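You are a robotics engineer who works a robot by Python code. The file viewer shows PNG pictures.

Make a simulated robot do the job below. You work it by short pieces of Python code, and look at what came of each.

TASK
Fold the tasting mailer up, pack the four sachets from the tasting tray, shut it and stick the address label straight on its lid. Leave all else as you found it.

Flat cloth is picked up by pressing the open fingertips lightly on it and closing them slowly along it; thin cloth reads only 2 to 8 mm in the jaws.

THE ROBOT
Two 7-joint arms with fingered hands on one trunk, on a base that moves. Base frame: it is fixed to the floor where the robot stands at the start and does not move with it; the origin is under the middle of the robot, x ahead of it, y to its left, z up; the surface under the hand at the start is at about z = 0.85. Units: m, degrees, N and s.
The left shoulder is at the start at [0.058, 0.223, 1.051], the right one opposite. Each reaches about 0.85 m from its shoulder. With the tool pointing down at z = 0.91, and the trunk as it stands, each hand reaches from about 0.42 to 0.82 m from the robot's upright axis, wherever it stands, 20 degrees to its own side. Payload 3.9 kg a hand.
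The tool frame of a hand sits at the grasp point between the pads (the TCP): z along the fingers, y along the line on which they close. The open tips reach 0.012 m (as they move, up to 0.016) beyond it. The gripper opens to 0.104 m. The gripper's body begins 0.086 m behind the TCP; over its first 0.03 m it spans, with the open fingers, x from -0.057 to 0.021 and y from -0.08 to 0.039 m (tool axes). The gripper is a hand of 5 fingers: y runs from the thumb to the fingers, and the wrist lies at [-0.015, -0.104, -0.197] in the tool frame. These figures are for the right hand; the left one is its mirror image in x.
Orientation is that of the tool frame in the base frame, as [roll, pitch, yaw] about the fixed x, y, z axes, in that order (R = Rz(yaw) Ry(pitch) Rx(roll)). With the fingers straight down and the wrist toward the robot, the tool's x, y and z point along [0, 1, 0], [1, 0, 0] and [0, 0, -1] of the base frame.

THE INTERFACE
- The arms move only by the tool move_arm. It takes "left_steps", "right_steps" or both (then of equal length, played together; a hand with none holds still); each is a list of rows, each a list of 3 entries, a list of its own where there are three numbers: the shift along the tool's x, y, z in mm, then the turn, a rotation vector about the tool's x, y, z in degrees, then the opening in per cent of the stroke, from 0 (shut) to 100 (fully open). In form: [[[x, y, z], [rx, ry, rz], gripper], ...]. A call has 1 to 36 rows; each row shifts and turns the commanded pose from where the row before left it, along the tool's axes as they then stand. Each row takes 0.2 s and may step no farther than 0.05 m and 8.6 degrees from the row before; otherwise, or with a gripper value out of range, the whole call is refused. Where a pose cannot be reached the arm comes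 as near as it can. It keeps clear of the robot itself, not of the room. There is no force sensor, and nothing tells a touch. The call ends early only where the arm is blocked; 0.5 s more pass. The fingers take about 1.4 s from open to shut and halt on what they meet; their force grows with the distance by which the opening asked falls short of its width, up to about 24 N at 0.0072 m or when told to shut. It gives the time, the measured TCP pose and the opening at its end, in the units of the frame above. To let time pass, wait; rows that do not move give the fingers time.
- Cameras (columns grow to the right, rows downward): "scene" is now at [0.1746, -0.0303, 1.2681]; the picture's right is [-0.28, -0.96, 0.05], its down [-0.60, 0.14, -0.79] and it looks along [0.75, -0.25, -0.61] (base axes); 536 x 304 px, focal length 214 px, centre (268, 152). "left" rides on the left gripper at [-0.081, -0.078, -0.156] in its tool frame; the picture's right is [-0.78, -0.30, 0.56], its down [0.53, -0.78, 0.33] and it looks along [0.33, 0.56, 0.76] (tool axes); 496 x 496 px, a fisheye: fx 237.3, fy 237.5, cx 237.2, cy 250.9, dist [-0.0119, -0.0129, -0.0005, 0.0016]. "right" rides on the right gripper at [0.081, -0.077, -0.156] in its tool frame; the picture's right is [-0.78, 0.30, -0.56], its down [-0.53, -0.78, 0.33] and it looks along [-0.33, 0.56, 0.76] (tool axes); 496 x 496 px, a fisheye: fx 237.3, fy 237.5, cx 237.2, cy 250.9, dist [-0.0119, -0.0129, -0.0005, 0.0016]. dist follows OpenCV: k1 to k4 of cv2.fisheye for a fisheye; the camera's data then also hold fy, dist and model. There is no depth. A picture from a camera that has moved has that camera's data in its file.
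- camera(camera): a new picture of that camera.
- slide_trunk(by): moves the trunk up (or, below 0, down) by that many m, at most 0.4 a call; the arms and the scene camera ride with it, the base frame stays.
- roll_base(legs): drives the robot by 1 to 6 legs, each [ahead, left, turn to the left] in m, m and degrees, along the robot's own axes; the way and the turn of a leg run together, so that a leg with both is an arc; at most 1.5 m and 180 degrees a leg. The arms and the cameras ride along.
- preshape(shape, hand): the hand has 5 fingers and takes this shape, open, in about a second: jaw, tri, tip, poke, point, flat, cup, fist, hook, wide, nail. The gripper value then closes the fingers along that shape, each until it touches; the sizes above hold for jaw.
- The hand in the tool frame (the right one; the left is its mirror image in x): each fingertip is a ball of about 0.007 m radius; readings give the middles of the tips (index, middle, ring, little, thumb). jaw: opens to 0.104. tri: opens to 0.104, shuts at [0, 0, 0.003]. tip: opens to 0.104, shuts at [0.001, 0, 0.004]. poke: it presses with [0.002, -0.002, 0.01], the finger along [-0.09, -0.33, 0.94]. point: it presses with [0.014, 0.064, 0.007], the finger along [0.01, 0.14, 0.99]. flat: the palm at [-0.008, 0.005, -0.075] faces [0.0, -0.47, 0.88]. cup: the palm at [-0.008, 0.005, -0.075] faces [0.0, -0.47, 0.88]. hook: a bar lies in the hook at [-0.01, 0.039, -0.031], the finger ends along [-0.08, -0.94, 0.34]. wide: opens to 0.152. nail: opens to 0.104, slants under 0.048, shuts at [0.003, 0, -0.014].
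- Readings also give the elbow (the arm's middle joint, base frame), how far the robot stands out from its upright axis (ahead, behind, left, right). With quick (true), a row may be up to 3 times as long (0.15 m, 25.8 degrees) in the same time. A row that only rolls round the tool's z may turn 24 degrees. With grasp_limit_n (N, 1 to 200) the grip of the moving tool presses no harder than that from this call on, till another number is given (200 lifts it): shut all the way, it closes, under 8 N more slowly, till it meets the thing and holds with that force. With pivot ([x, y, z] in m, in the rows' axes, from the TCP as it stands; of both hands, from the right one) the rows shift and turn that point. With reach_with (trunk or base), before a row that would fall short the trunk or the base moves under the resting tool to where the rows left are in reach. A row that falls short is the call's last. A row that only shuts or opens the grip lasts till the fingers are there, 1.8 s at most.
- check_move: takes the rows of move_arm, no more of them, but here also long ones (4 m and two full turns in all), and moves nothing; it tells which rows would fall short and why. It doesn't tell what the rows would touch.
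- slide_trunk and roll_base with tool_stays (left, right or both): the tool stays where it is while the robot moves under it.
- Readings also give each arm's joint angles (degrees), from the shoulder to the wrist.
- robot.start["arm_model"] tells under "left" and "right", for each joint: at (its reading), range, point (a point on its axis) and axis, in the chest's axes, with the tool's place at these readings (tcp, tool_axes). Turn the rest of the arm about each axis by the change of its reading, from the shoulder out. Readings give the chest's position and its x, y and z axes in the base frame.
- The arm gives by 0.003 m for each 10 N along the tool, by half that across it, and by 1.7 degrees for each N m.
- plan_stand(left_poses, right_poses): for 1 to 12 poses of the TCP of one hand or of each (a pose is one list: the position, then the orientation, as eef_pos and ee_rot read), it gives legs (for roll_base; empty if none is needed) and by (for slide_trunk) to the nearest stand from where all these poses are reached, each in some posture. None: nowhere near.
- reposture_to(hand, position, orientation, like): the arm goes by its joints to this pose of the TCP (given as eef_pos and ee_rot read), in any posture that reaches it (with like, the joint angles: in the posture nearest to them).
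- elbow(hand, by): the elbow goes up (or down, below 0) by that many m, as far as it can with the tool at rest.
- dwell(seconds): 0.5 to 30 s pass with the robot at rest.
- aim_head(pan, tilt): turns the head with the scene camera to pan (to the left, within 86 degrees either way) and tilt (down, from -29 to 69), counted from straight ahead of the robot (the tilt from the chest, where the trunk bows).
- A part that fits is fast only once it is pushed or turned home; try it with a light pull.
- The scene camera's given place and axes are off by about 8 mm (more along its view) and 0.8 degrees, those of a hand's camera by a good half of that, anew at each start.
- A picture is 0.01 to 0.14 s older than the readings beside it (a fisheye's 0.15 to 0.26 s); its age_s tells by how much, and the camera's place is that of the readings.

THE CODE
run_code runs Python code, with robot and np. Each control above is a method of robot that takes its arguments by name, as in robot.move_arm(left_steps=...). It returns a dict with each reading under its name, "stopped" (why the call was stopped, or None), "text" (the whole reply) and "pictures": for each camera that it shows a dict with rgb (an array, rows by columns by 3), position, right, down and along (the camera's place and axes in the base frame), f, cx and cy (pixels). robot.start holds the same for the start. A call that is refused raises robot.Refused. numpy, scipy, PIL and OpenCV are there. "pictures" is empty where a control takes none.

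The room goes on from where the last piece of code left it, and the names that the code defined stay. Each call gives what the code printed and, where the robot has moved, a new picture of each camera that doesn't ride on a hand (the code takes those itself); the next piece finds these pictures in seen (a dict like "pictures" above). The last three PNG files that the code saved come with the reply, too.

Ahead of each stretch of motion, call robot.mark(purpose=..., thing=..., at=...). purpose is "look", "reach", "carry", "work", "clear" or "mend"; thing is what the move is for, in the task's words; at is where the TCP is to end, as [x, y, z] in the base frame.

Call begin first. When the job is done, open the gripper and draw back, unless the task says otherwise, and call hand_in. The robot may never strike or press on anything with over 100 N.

Request:
begin()

```text
The code runs in /workdir/runs/start0.
time_s: 0.0
left_eef_pos: [0.602, 0.0487, 1.0622]
left_ee_rot: [-180.0, -0.2, 90.0]
left_gripper_width: 0.1036
left_shape: jaw
left_fingertips: [[-0.0061, 0.0581, 0.0035], [0.0108, 0.0592, 0.0041], [0.028, 0.0597, -0.0005], [0.0426, 0.0573, -0.0194], [0.0002, -0.0587, 0.0018]]
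left_joint angles: [103.7, 13.3, -55.4, 79.4, 52.3, -105.6, 50.7]
left_elbow: [0.3782, 0.2817, 1.0819]
right_eef_pos: [0.4191, -0.3232, 1.1084]
right_ee_rot: [-180.0, 0.0, 90.1]
right_gripper_width: 0.1037
right_shape: jaw
right_fingertips: [[0.0058, 0.0574, 0.0027], [-0.0109, 0.0581, 0.0046], [-0.0283, 0.059, -0.0002], [-0.0429, 0.057, -0.0186], [0.0005, -0.0585, 0.0022]]
right_joint angles: [103.5, 62.6, -38.3, 113.6, -95.7, 115.3, -137.0]
right_elbow: [0.2171, -0.509, 1.0771]
trunk travel left (down, up): [-0.175, 0.216]
robot x, y, heading: [-0.002, -0.0015, 0.1]
stands out: [0.679, 0.423, 0.359, 0.589]
chest position: [0.0206, -0.0019, 1.0577]
chest axes: [[0.9857, 0.0002, -0.1686], [0.0, 1.0, 0.0014], [0.1686, -0.0014, 0.9857]]
head pan, tilt: [-16.5, 28.3]
at 0 s; pictures: scene
```

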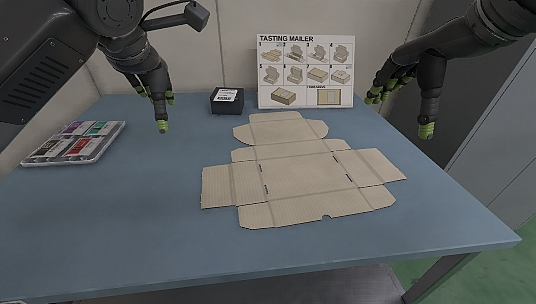

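```python
import numpy as np, cv2, json
from PIL import Image
print(robot.start.keys())
print(json.dumps({k:v for k,v in robot.start.items() if k not in ('pictures','text')}, default=str, indent=0)[:5000])
pics={}
for c in ['scene','left','right']:
    r=robot.camera(camera=c)
    p=r['pictures'][c]
    pics[c]=p
    print(c,{k:v for k,v in p.items() if k!='rgb'})
    im=Image.fromarray(p['rgb'])
    s=3 if c=='scene' else 2
    im.resize((im.width*s,im.height*s),Image.LANCZOS).save(f'{c}0.png')
```

```text
dict_keys(['stopped', 'text', 'time_s', 'left_eef_pos', 'left_ee_rot', 'left_gripper_width', 'left_shape', 'left_fingertips', 'left_joint angles', 'left_elbow', 'right_eef_pos', 'right_ee_rot', 'right_gripper_width', 'right_shape', 'right_fingertips', 'right_joint angles', 'right_elbow', 'trunk travel left (down, up)', 'robot x, y, heading', 'stands out', 'chest position', 'chest axes', 'head pan, tilt', 'pictures', 'arm_model'])
{
"stopped": null,
"time_s": 0.0,
"left_eef_pos": [
0.602,
0.0487,
1.0622
],
"left_ee_rot": [
-180.0,
-0.2,
90.0
],
"left_gripper_width": 0.1036,
"left_shape": "jaw",
"left_fingertips": [
[
-0.0061,
0.0581,
0.0035
],
[
0.0108,
0.0592,
0.0041
],
[
0.028,
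0.0597,
-0.0005
],
[
0.0426,
0.0573,
-0.0194
],
[
0.0002,
-0.0587,
0.0018
]
],
"left_joint angles": [
103.7,
13.3,
-55.4,
79.4,
52.3,
-105.6,
50.7
],
"left_elbow": [
0.3782,
0.2817,
1.0819
],
"right_eef_pos": [
0.4191,
-0.3232,
1.1084
],
"right_ee_rot": [
-180.0,
0.0,
90.1
],
"right_gripper_width": 0.1037,
"right_shape": "jaw",
"right_fingertips": [
[
0.0058,
0.0574,
0.0027
],
[
-0.0109,
0.0581,
0.0046
],
[
-0.0283,
0.059,
-0.0002
],
[
-0.0429,
0.057,
-0.0186
],
[
0.0005,
-0.0585,
0.0022
]
],
"right_joint angles": [
103.5,
62.6,
-38.3,
113.6,
-95.7,
115.3,
-137.0
],
"right_elbow": [
0.2171,
-0.509,
1.0771
],
"trunk travel left (down, up)": [
-0.175,
0.216
],
"robot x, y, heading": [
-0.002,
-0.0015,
0.1
],
"stands out": [
0.679,
0.423,
0.359,
0.589
],
"chest position": [
0.0206,
-0.0019,
1.0577
],
"chest axes": [
[
0.9857,
0.0002,
-0.1686
],
[
0.0,
1.0,
0.0014
],
[
0.1686,
-0.0014,
0.9857
]
],
"head pan, tilt": [
-16.5,
28.3
],
"arm_model": {
"left": {
"at": [
103.67,
13.31,
-55.43,
79.36,
52.29,
-105.56,
50.69
],
"range": [
[
-66.0,
170.0
],
[
-23.0,
147.0
],
[
-147.0,
147.0
],
[
2.0,
144.0
],
[
-164.0,
164.0
],
[
-115.0,
115.0
],
[
-172.0,
172.0
]
],
"point": [
[
0.0377,
0.1551,
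0.0001
],
[
0.0377,
0.2246,
0.0
],
[
0.1306,
0.2472,
0.0228
],
[
0.3483,
0.284,
0.0879
],
[
0.3882,
0.2195,
0.1512
],
[
0.434,
0.0665,
0.2807
],
[
0.474,
0.0664,
0.243
]
],
"axis": [
[
-0.0002,
-1.0,
0.0014
],
[
-0.2384,
0.0014,
0.9712
],
[
-0.9451,
-0.2304,
-0.2317
],
[
0.3231,
-0.5533,
-0.7678
],
[
-0.2224,
0.7442,
-0.6299
],
[
-0.5301,
-0.6345,
-0.5625
],
[
-0.7286,
0.0015,
0.6849
]
],
"slides": [
false,
false,
false,
false,
false,
false,
false
],
"tcp": [
0.5704,
0.0511,
0.1041
],
"tool_axes": [
[
0.0003,
1.0,
-0.0019
],
[
0.9855,
0.0001,
0.1697
],
[
0.1697,
-0.0019,
-0.9855
]
]
},
"right": {
"at": [
103.45,
62.55,
-38.29,
113.58,
-95.71,
115.3,
-137.03
],
"range": [
[
-66.0,
170.0
],
[
-23.0,
147.0
],
[
-147.0,
147.0
],
[
2.0,
144.0
],
[
-164.0,
164.0
],
[
-115.0,
115.0
],
[
-172.0,
172.0
]
],
"point": [
[
0.0376,
-0.152,
0.0006
],
[
0.0376,
-0.2215,
0.0007
],
[
0.0816,
-0.3088,
0.0114
],
[
0.1913,
-0.5065,
0.0543
],
[
0.2161,
-0.4607,
0.1383
],
[
0.2453,
-0.3336,
0.2973
],
[
0.2854,
-0.3338,
0.2597
]
],
"axis": [
[
-0.0002,
-1.0,
0.0014
],
[
0.2347,
-0.0014,
-0.9721
],
[
0.4478,
-0.8874,
0.1094
],
[
-0.8226,
-0.3609,
0.4394
],
[
0.142,
0.6179,
0.7734
],
[
-0.466,
0.731,
-0.4985
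],
[
0.7289,
-0.0023,
-0.6847
]
],
"slides": [
false,
false,
false,
false,
false,
false,
false
],
"tcp": [
0.3818,
-0.3192,
0.1207
],
"tool_axes": [
[
0.0009,
1.0,
-0.0023
],
[
0.9854,
-0.0005,
0.17
],
[
0.17,
-0.0024,
-0.9854
]
]
}
}
}
scene {'position': array([ 0.1746, -0.0303,  1.2681]), 'right': array([-0.2801, -0.9588,  0.0466]), 'down': array([-0.5964,  0.1359, -0.7911]), 'along': array([ 0.7522, -0.2494, -0.6099]), 'f': 214.5, 'cx': 268.0, 'cy': 152.0, 'age_s': 0.015}
left {'position': array([ 0.5256, -0.0331,  1.2164]), 'right': array([-0.2967, -0.775 , -0.558 ]), 'down': array([-0.778 ,  0.535 , -0.3294]), 'along': array([ 0.5539,  0.3364, -0.7617]), 'f': 237.3, 'cx': 237.2, 'cy': 250.9, 'fy': 237.5, 'dist': array([-0.0119, -0.0129, -0.0005,  0.0016]), 'model': 'fisheye', 'age_s': 0.243}
right {'position': array([ 0.344 , -0.2412,  1.2647]), 'right': array([ 0.2967, -0.7773,  0.5546]), 'down': array([-0.7773, -0.534 , -0.3324]), 'along': array([ 0.5546, -0.3326, -0.7628]), 'f': 237.3, 'cx': 237.2, 'cy': 250.9, 'fy': 237.5, 'dist': array([-0.0119, -0.0129, -0.0005,  0.0016]), 'model': 'fisheye', 'age_s': 0.194}
at 0 s; pictures: scene0.png, left0.png, right0.png
```

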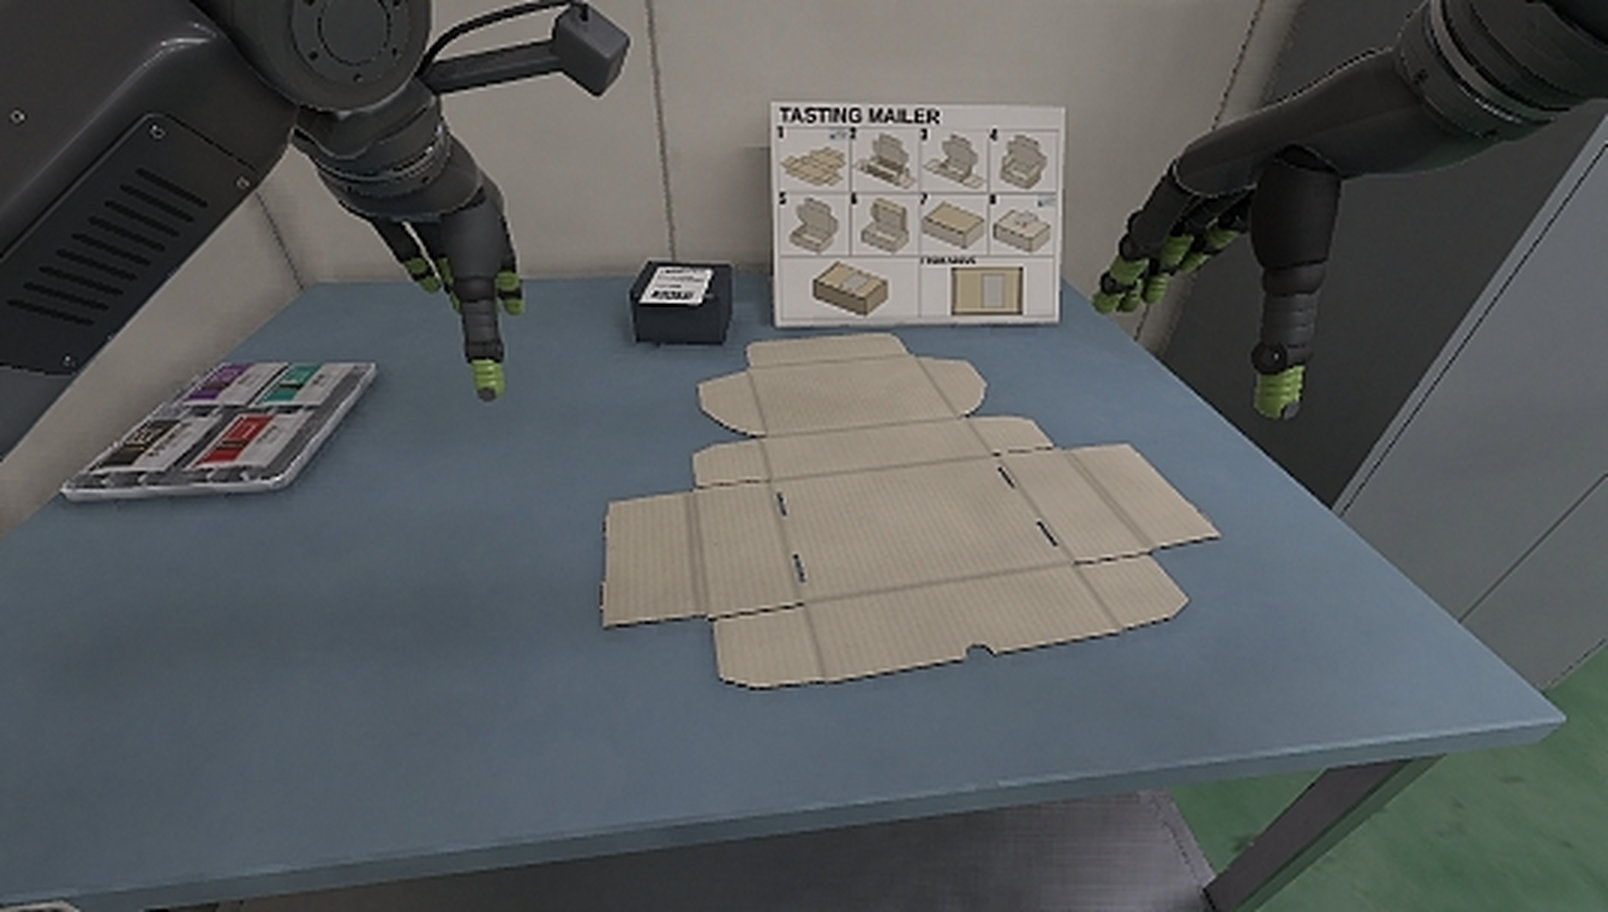

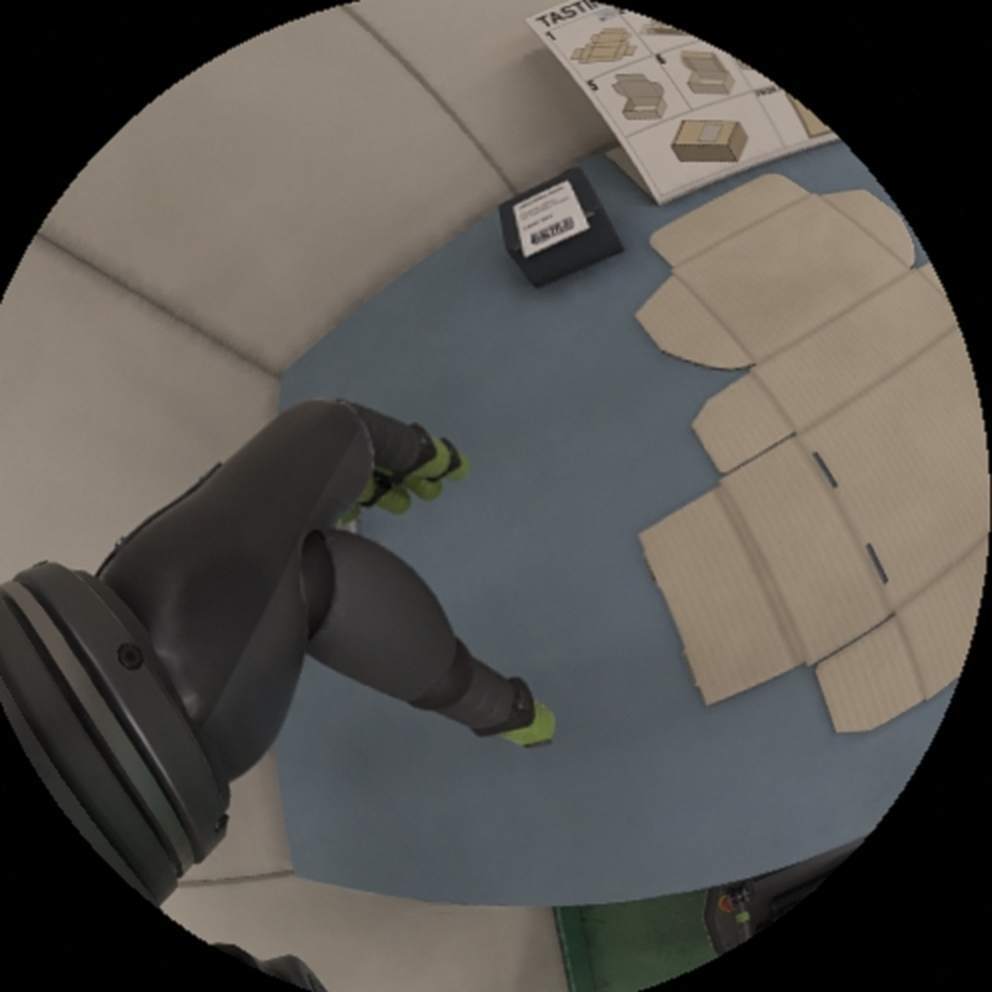

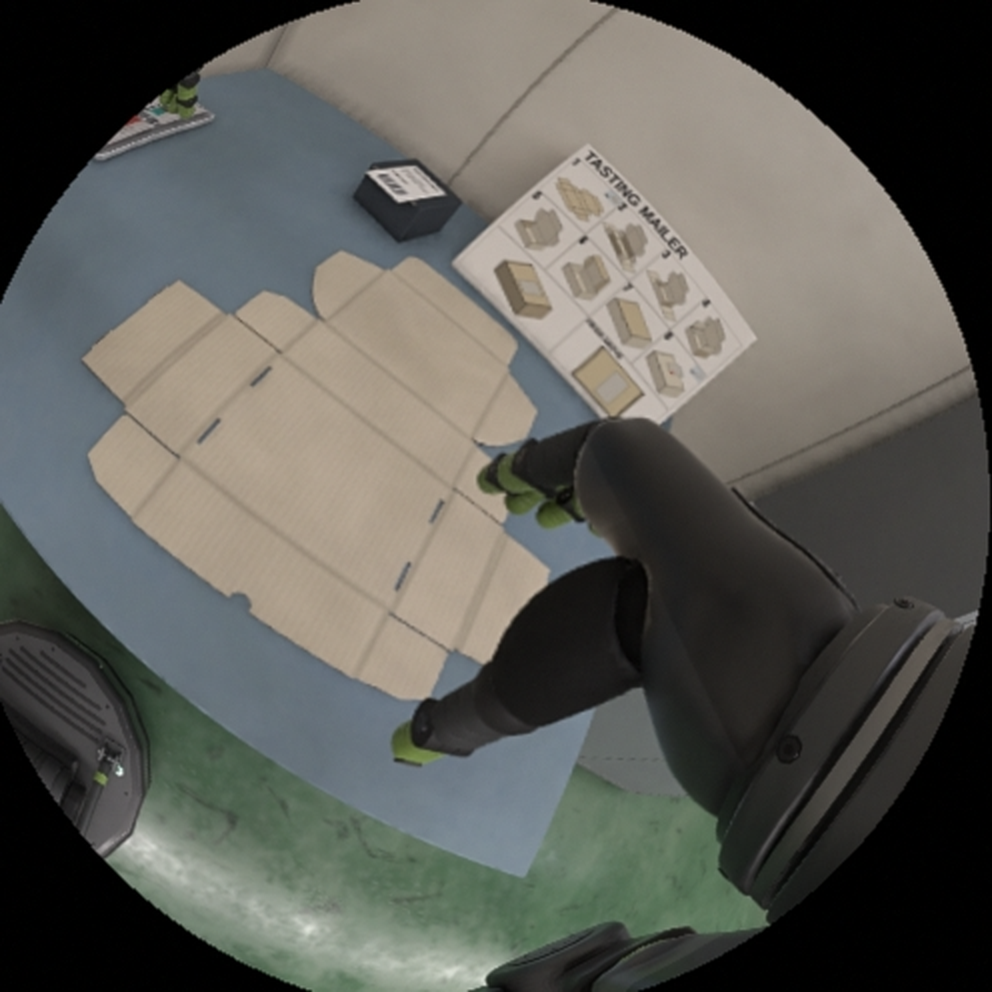

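```python
from scipy.spatial.transform import Rotation as Rot
def proj(p,P):
    P=np.asarray(P,float); d=P-p['position']
    x=d@p['right']; y=d@p['down']; z=d@p['along']
    if p.get('model')=='fisheye':
        r=np.hypot(x,y); th=np.arctan2(r,z); k=p['dist']
        td=th*(1+k[0]*th**2+k[1]*th**4+k[2]*th**6+k[3]*th**8)
        s=td/np.maximum(r,1e-9)
        return np.stack([p['cx']+p['f']*x*s,p['cy']+p['fy']*y*s],-1)
    z=np.where(z<1e-3,1e-3,z)
    return np.stack([p['cx']+p['f']*x/z,p['cy']+p['f']*y/z],-1)
def ray(p,uv):
    u,v=uv
    if p.get('model')=='fisheye':
        a=(u-p['cx'])/p['f']; b=(v-p['cy'])/p['fy']; td=np.hypot(a,b); th=td; k=p['dist']
        for i in range(20):
            th=td/(1+k[0]*th**2+k[1]*th**4+k[2]*th**6+k[3]*th**8)
        s=np.sin(th)/max(td,1e-9)
        d=a*s*p['right']+b*s*p['down']+np.cos(th)*p['along']
    else:
        d=(u-p['cx'])/p['f']*p['right']+(v-p['cy'])/p['f']*p['down']+p['along']
    return d/np.linalg.norm(d)
def onz(p,uv,z):
    d=ray(p,uv); t=(z-p['position'][2])/d[2]; return p['position']+t*d
def tri(obs):
    A=np.zeros((3,3)); b=np.zeros(3)
    for p,uv in obs:
        d=ray(p,uv); M=np.eye(3)-np.outer(d,d); A+=M; b+=M@p['position']
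    X=np.linalg.solve(A,b)
    return X,[np.round(proj(p,X)-np.array(uv),1) for p,uv in obs]
def ortho(p,z,xr,yr,res=0.0006,grid=0.05):
    xs=np.arange(xr[1],xr[0],-res); ys=np.arange(yr[1],yr[0],-res)
    X,Y=np.meshgrid(xs,ys,indexing='ij')
    uv=proj(p,np.stack([X,Y,np.full_like(X,z)],-1)).astype(np.float32)
    im=cv2.remap(p['rgb'],uv[...,0],uv[...,1],cv2.INTER_CUBIC)
    im=np.ascontiguousarray(im)
    if grid:
        for x in np.arange(np.ceil(xr[0]/grid)*grid,xr[1],grid):
            r=int(round((xr[1]-x)/res)); cv2.line(im,(0,r),(12,r),(255,255,0),1); cv2.putText(im,f'{x:.2f}',(14,r+4),0,0.4,(255,255,0),1)
            for y in np.arange(np.ceil(yr[0]/grid)*grid,yr[1],grid):
                c=int(round((yr[1]-y)/res)); cv2.drawMarker(im,(c,r),(255,0,0),cv2.MARKER_CROSS,5,1)
        for y in np.arange(np.ceil(yr[0]/grid)*grid,yr[1],grid):
            c=int(round((yr[1]-y)/res)); cv2.line(im,(c,0),(c,12),(255,255,0),1); cv2.putText(im,f'{y:.2f}',(c-18,24),0,0.4,(255,255,0),1)
    return im
def avgpic(c,n=6):
    L=[robot.camera(camera=c)['pictures'][c] for i in range(n)]
    p=dict(L[-1]); p['rgb']=np.mean([q['rgb'].astype(float) for q in L],0).round().astype(np.uint8); return p
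def save(im,name): Image.fromarray(im).save(name)
def crop(p,u0,v0,u1,v1,s,name=None,ticks=10):
    im=np.array(Image.fromarray(p['rgb'][v0:v1,u0:u1]).resize(((u1-u0)*s,(v1-v0)*s),Image.BICUBIC))
    if ticks:
        for u in range((u0//ticks+1)*ticks,u1,ticks):
            c=int((u-u0+0.5)*s); cv2.line(im,(c,0),(c,6),(255,255,0),1)
            if u%(2*ticks)==0: cv2.putText(im,str(u),(c-12,18),0,0.4,(255,255,0),1)
        for v in range((v0//ticks+1)*ticks,v1,ticks):
            r=int((v-v0+0.5)*s); cv2.line(im,(0,r),(6,r),(255,255,0),1)
            if v%(2*ticks)==0: cv2.putText(im,str(v),(8,r+4),0,0.4,(255,255,0),1)
    if name: save(im,name)
    return im
P0={c:avgpic(c) for c in ['scene','left','right']}
crop(P0['scene'],250,28,362,114,12,'card.png',0)
save(ortho(P0['scene'],0.853,(0.28,0.92),(-0.55,0.15)),'o_s.png')
save(ortho(P0['right'],0.853,(0.28,0.92),(-0.55,0.15)),'o_r.png')
```

```text
at 0 s; pictures: card.png, o_s.png, o_r.png
```

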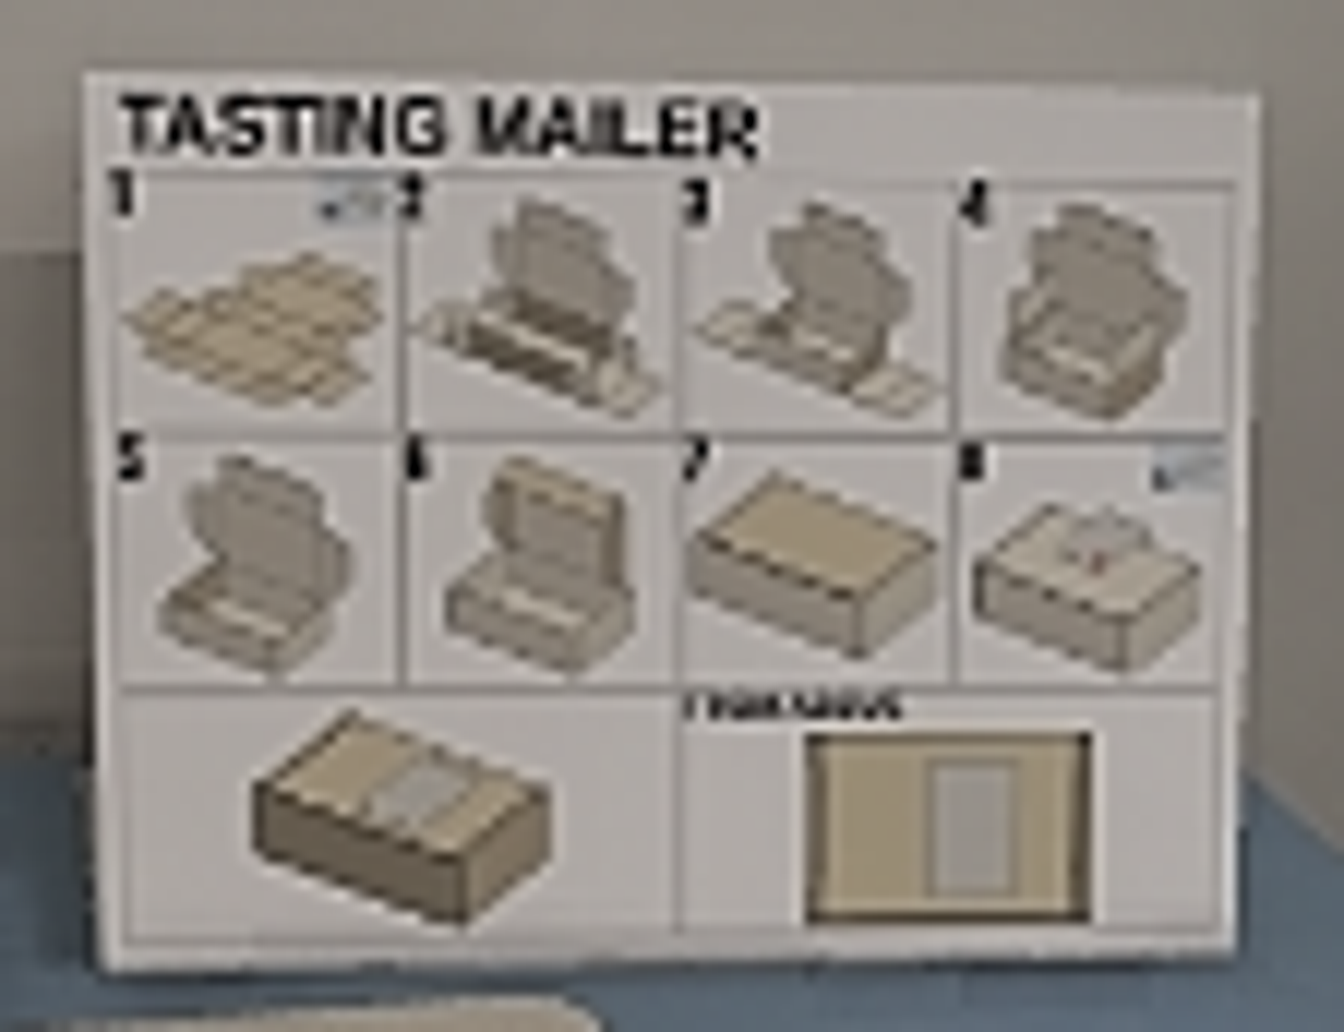

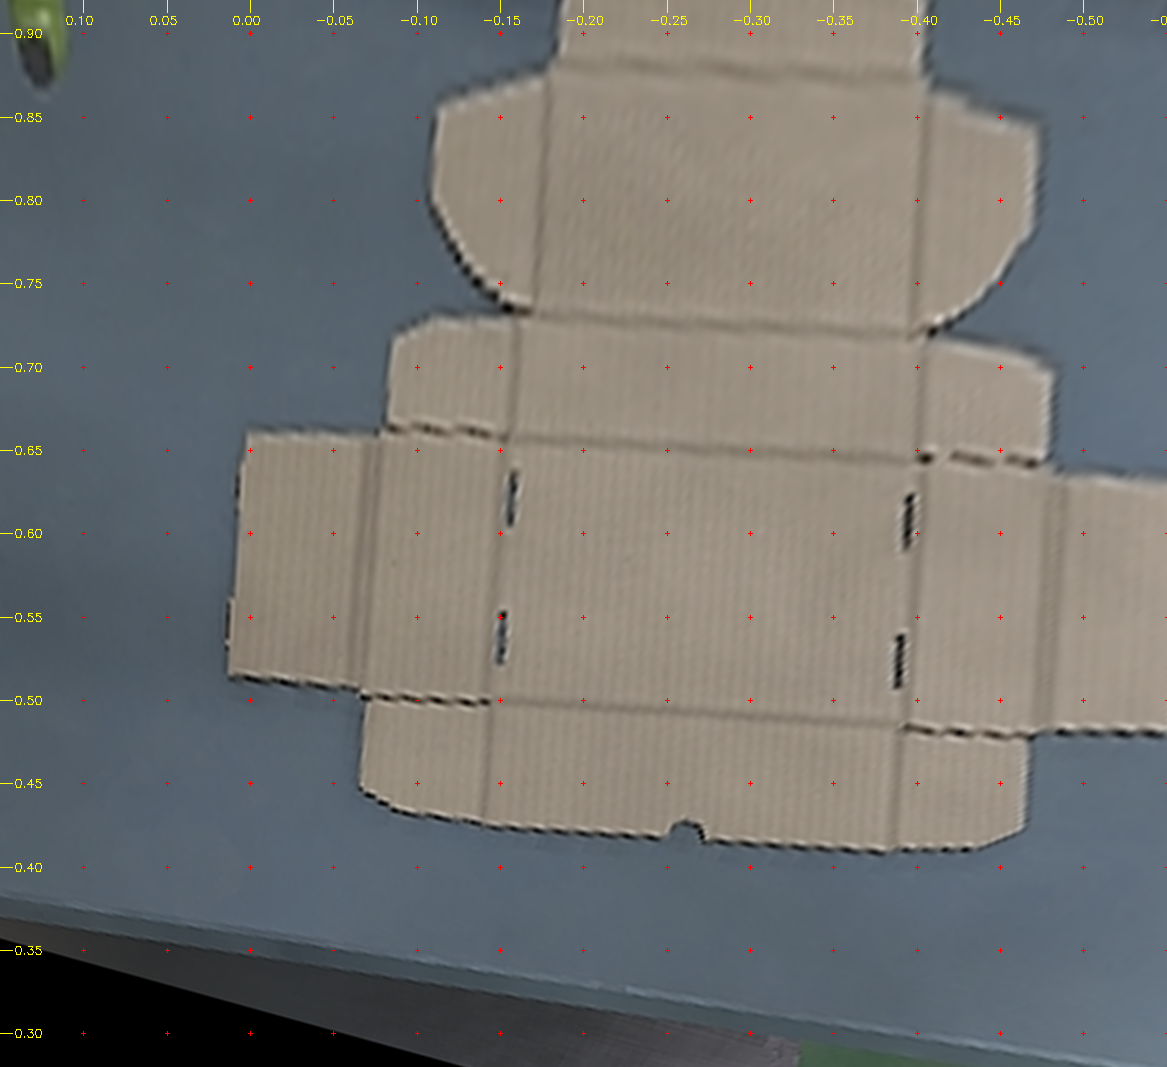

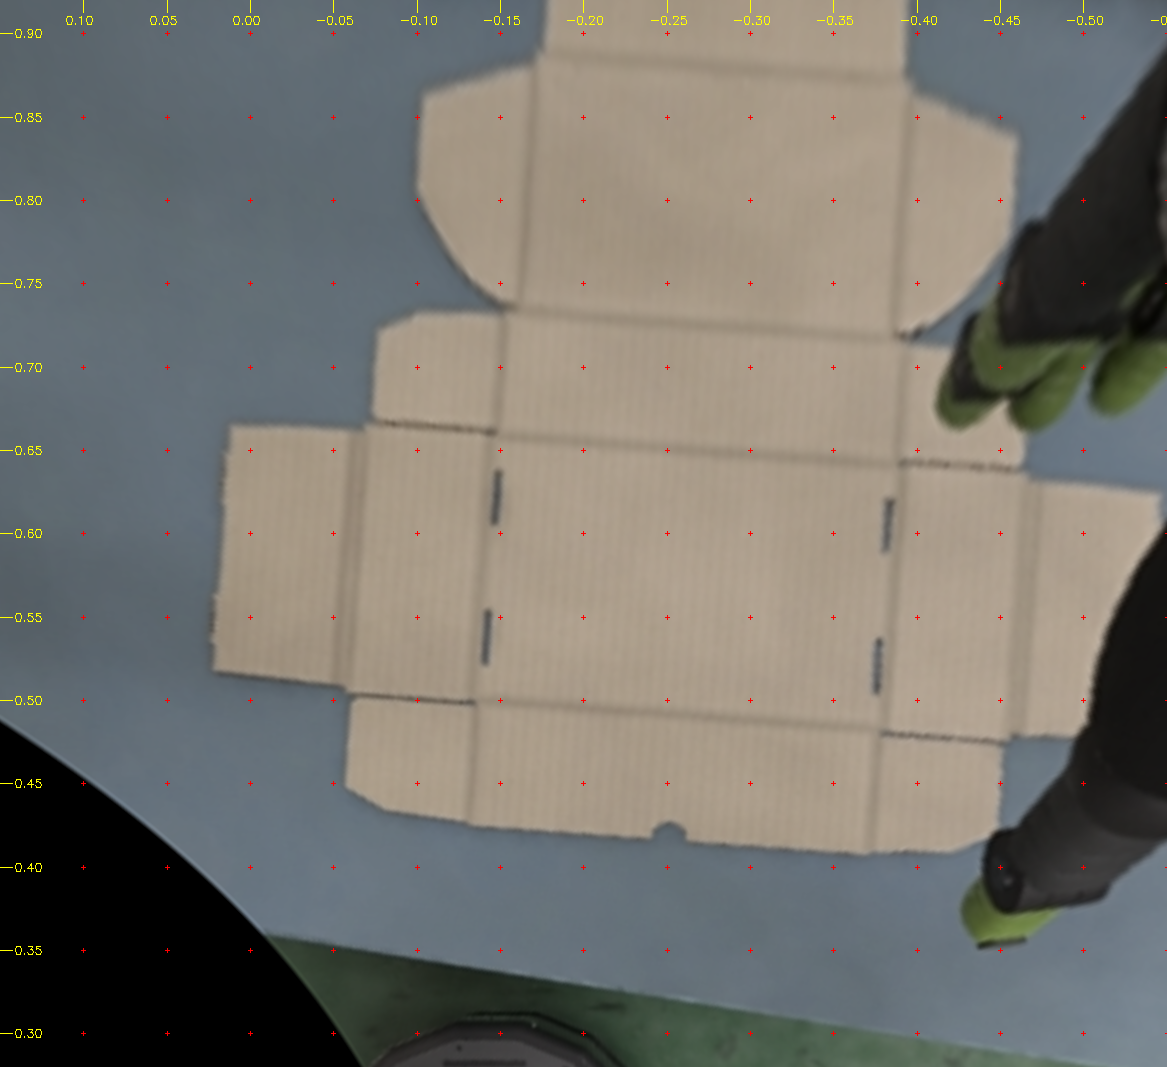

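```python
save(ortho(P0['left'],0.853,(0.35,1.15),(-0.45,0.45),res=0.0008),'o_l.png')
save(ortho(P0['scene'],0.853,(0.2,1.3),(-0.75,0.65),res=0.001,grid=0.1),'o_s.png')
a=crop(P0['scene'],10,110,140,175,10)
b=crop(P0['left'],240,75,320,150,9)
c=crop(P0['right'],170,70,240,130,9)
H=np.zeros((650+680,1360,3),np.uint8); H[:650,:1300]=a; H[650:650+675,:720]=b; H[650:650+540,725:725+630]=c
save(H,'det.png')
```

```text
at 0 s; pictures: o_l.png, o_s.png, det.png
```

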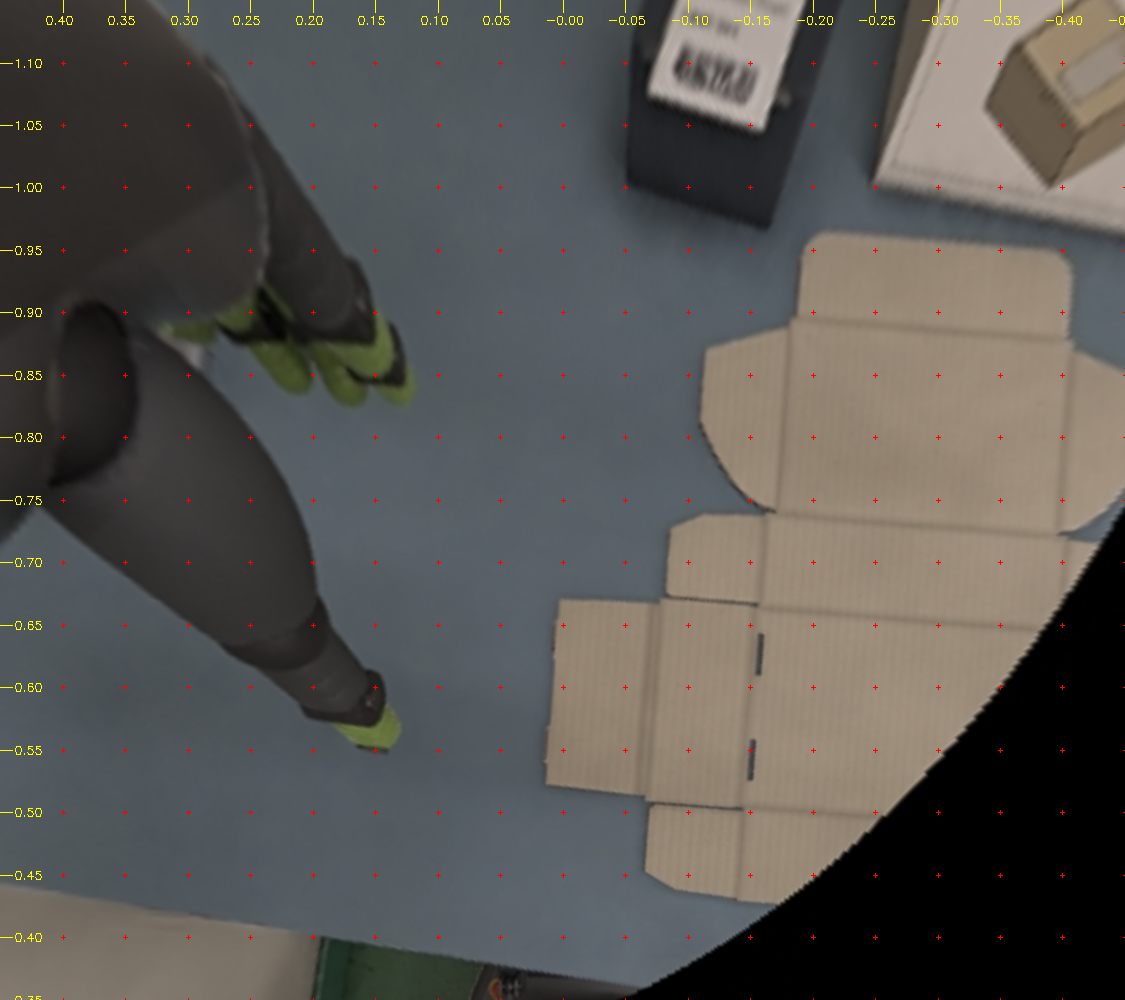

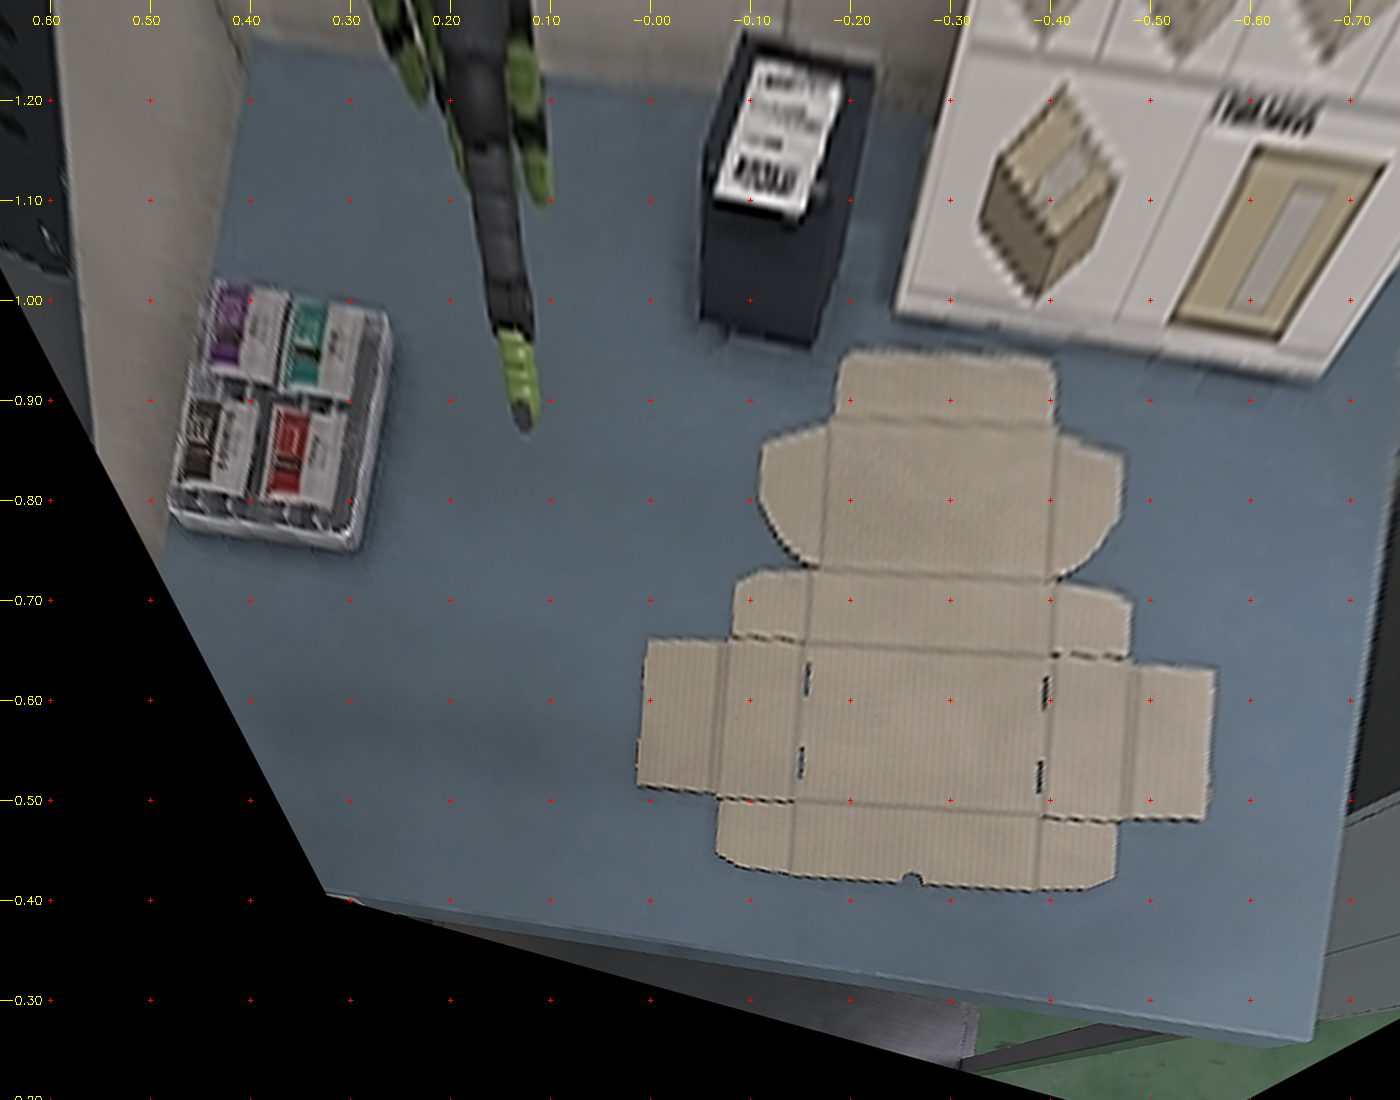

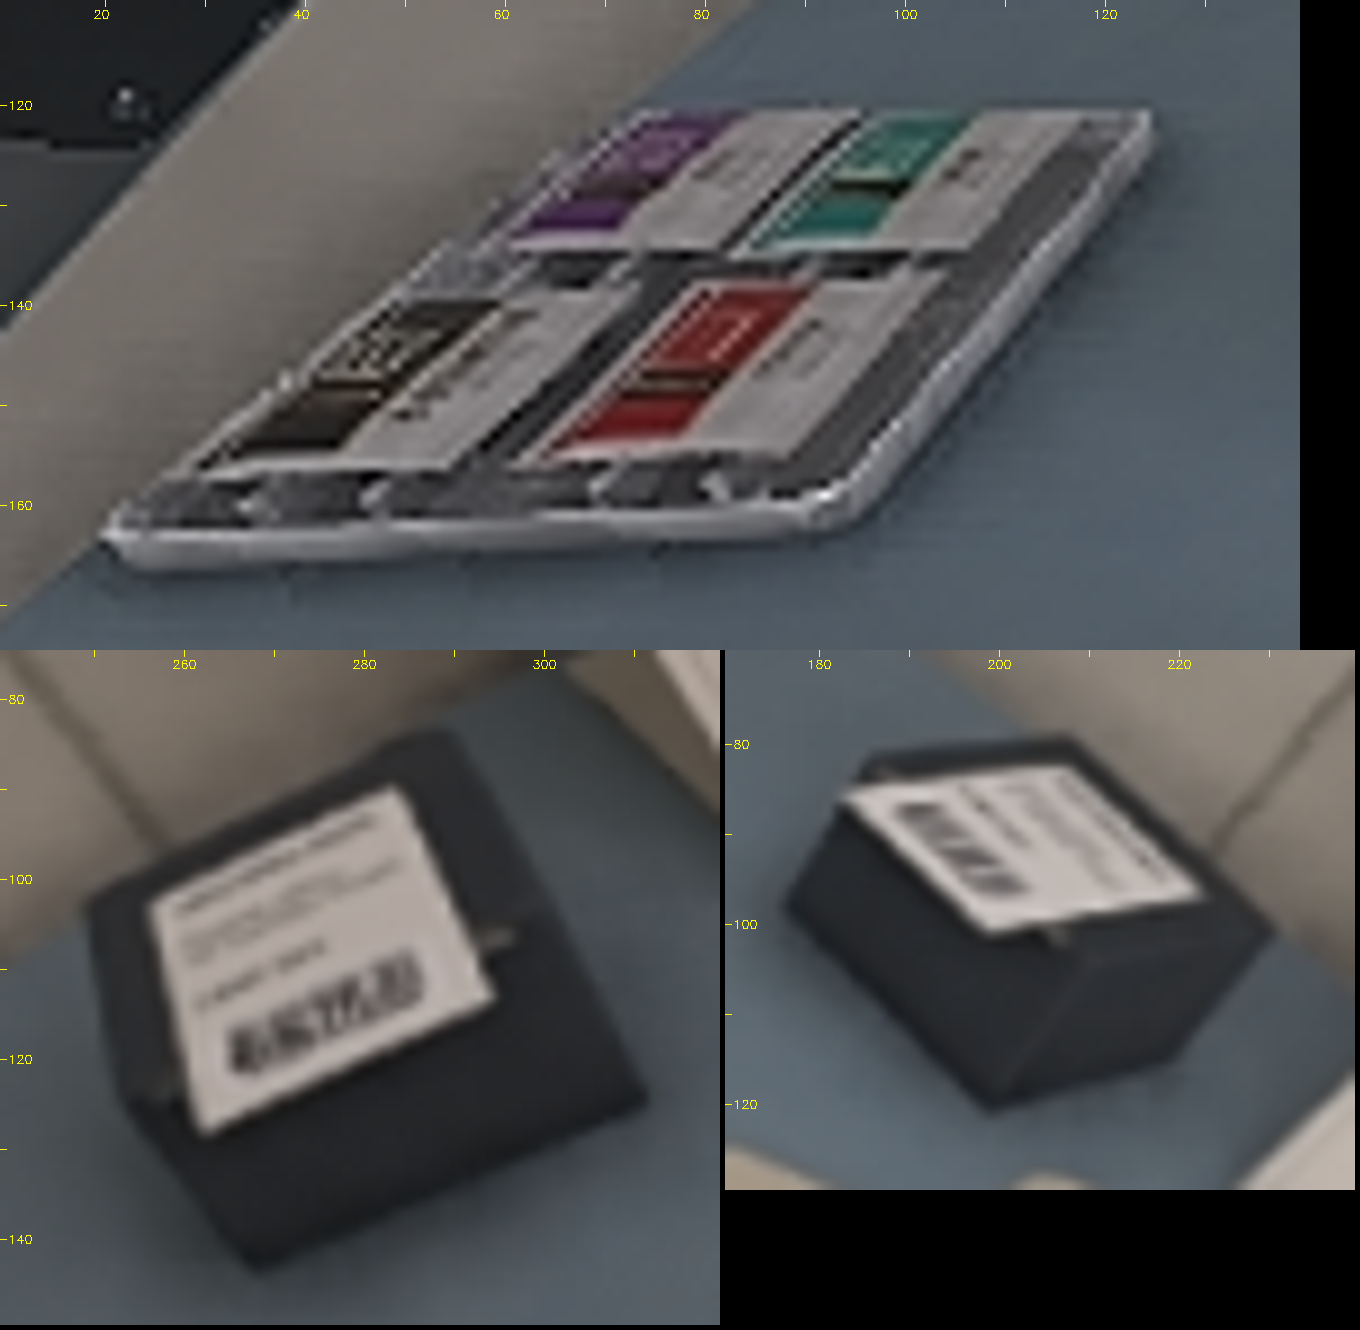

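```python
crop(P0['scene'],190,105,410,235,7,'a.png')
a=crop(P0['left'],160,200,290,385,5); b=crop(P0['right'],185,200,315,385,5)
save(np.hstack([a,b]),'b.png')
a=crop(P0['scene'],120,60,190,145,9); b=crop(P0['scene'],360,60,450,145,9)
save(np.hstack([a,b]),'c.png')
```

```text
at 0 s; pictures: a.png, b.png, c.png
```

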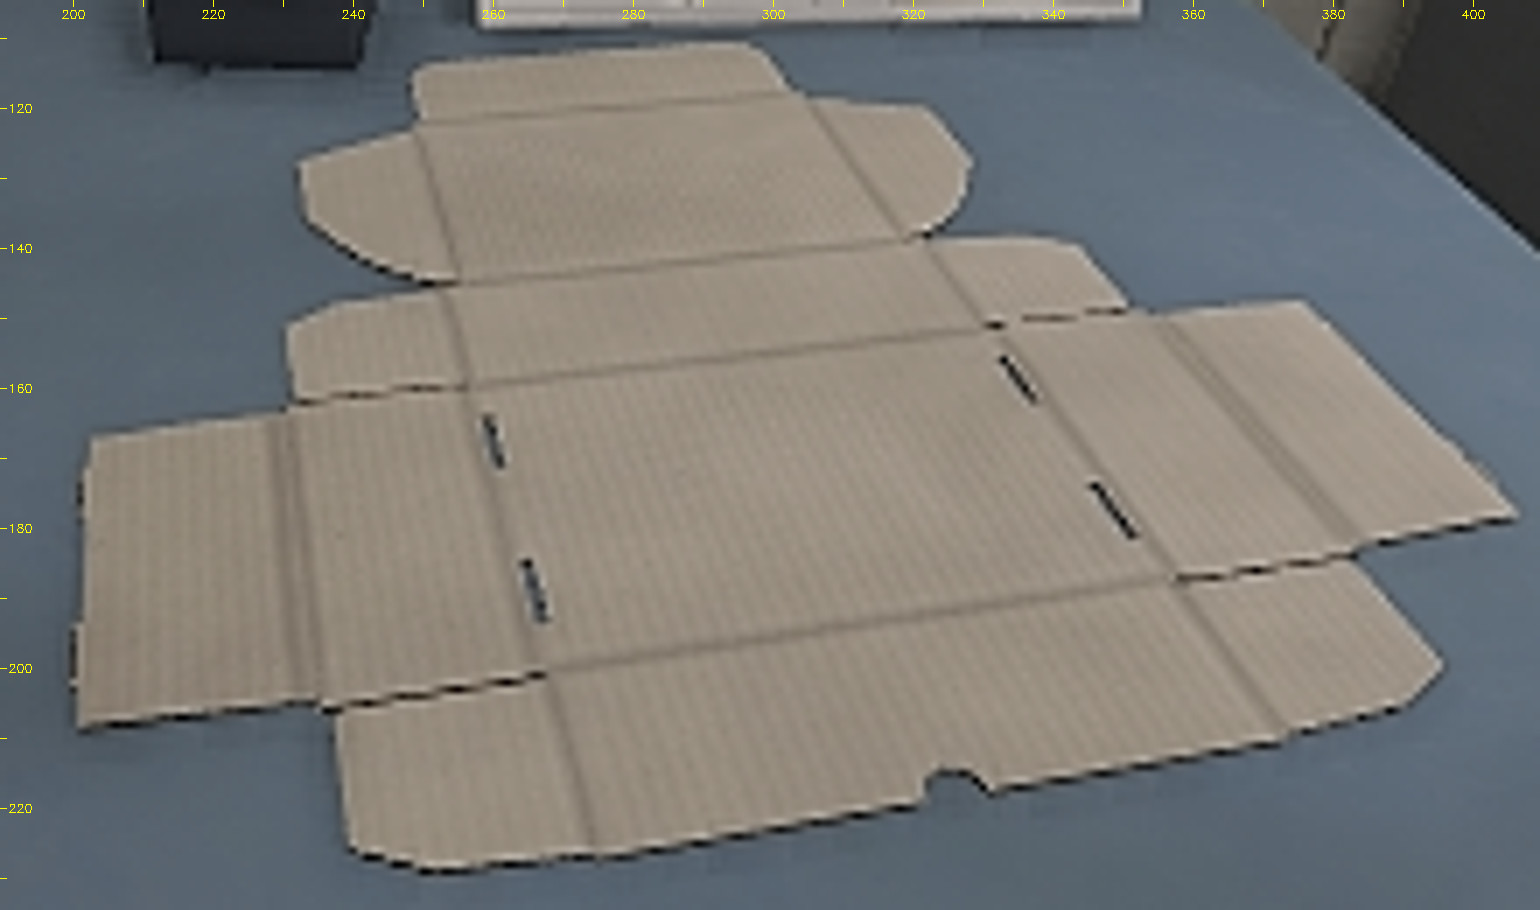

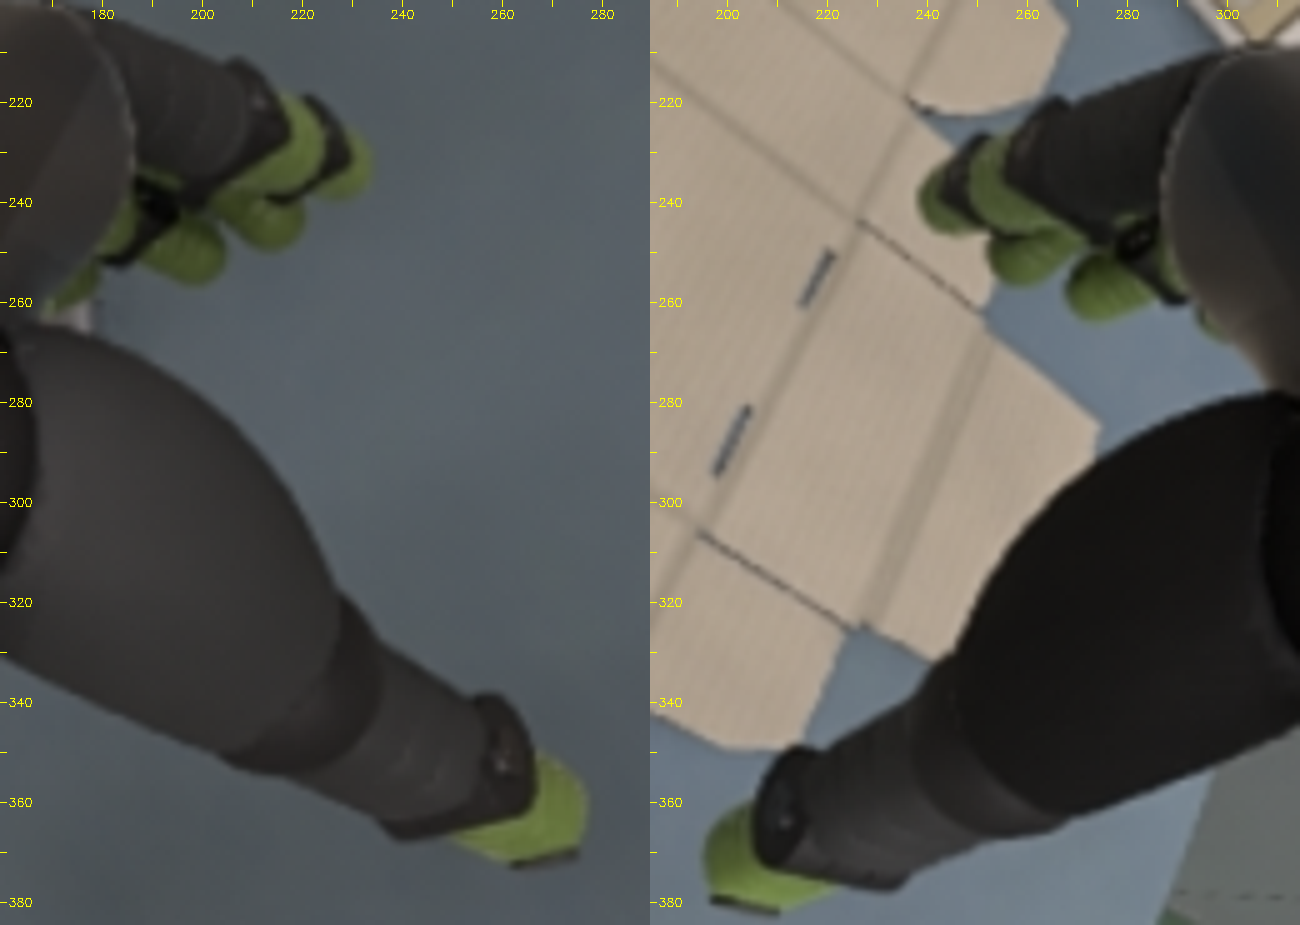

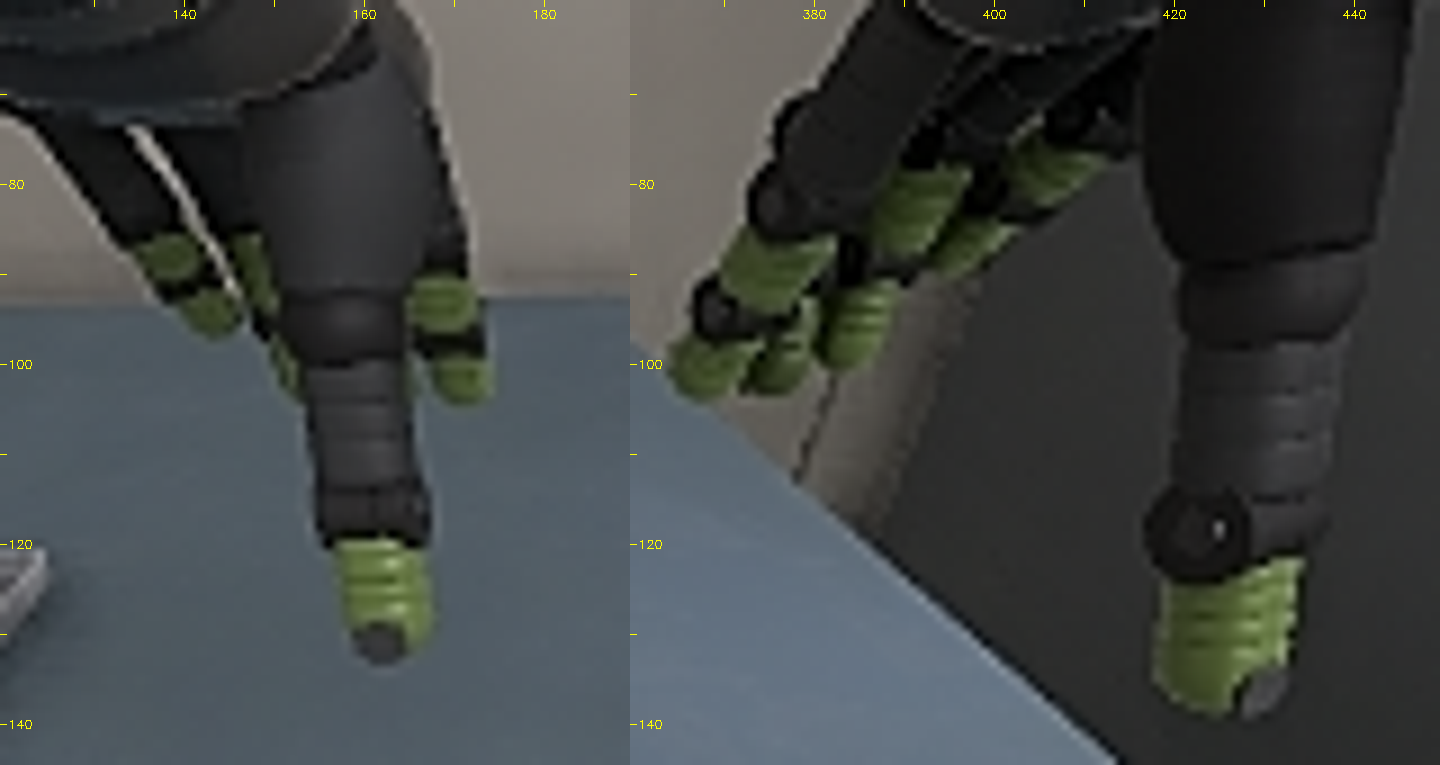

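```python
from scipy.optimize import least_squares
from scipy import ndimage as ndi
def gray(p): return p['rgb'].astype(np.float32).mean(2)
def samp(g,p,P):
    uv=proj(p,P); return ndi.map_coordinates(g,[uv[...,1],uv[...,0]],order=3,mode='nearest')
def boxframe(c,yaw):
    a=np.radians(yaw); return np.array([c[0],c[1],0.]),np.array([np.cos(a),np.sin(a),0]),np.array([-np.sin(a),np.cos(a),0])
def orthob(p,c,yaw,z,ur,vr,res=0.0005,grid=0.02,lab=True):
    O,U,V=boxframe(c,yaw)
    us=np.arange(ur[1],ur[0],-res); vs=np.arange(vr[1],vr[0],-res)
    A,B=np.meshgrid(us,vs,indexing='ij')
    Pw=O+A[...,None]*U+B[...,None]*V+np.array([0,0,z])
    uv=proj(p,Pw).astype(np.float32)
    im=np.ascontiguousarray(cv2.remap(p['rgb'],uv[...,0],uv[...,1],cv2.INTER_CUBIC))
    if grid:
        for u in np.arange(np.ceil(ur[0]/grid)*grid,ur[1],grid):
            r=int(round((ur[1]-u)/res)); cv2.putText(im,f'{u*1000:.0f}',(2,r+4),0,0.4,(255,255,0),1)
            for v in np.arange(np.ceil(vr[0]/grid)*grid,vr[1],grid):
                cc=int(round((vr[1]-v)/res)); cv2.drawMarker(im,(cc,r),(255,0,0),cv2.MARKER_CROSS,3,1)
        for v in np.arange(np.ceil(vr[0]/grid)*grid,vr[1],grid):
            cc=int(round((vr[1]-v)/res)); cv2.putText(im,f'{v*1000:.0f}',(cc-14,12),0,0.35,(255,255,0),1)
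    return im
save(orthob(P0['right'],(0.570,-0.263),-4.4,0.853,(-0.18,0.42),(-0.32,0.32)),'a.png')
save(orthob(P0['left'],(0.575,-0.273),-4.0,0.853,(-0.18,0.42),(-0.32,0.32)),'b.png')
save(orthob(P0['scene'],(0.571,-0.274),-3.6,0.853,(-0.18,0.42),(-0.32,0.32)),'c.png')
```

```text
at 0 s; pictures: a.png, b.png, c.png
```

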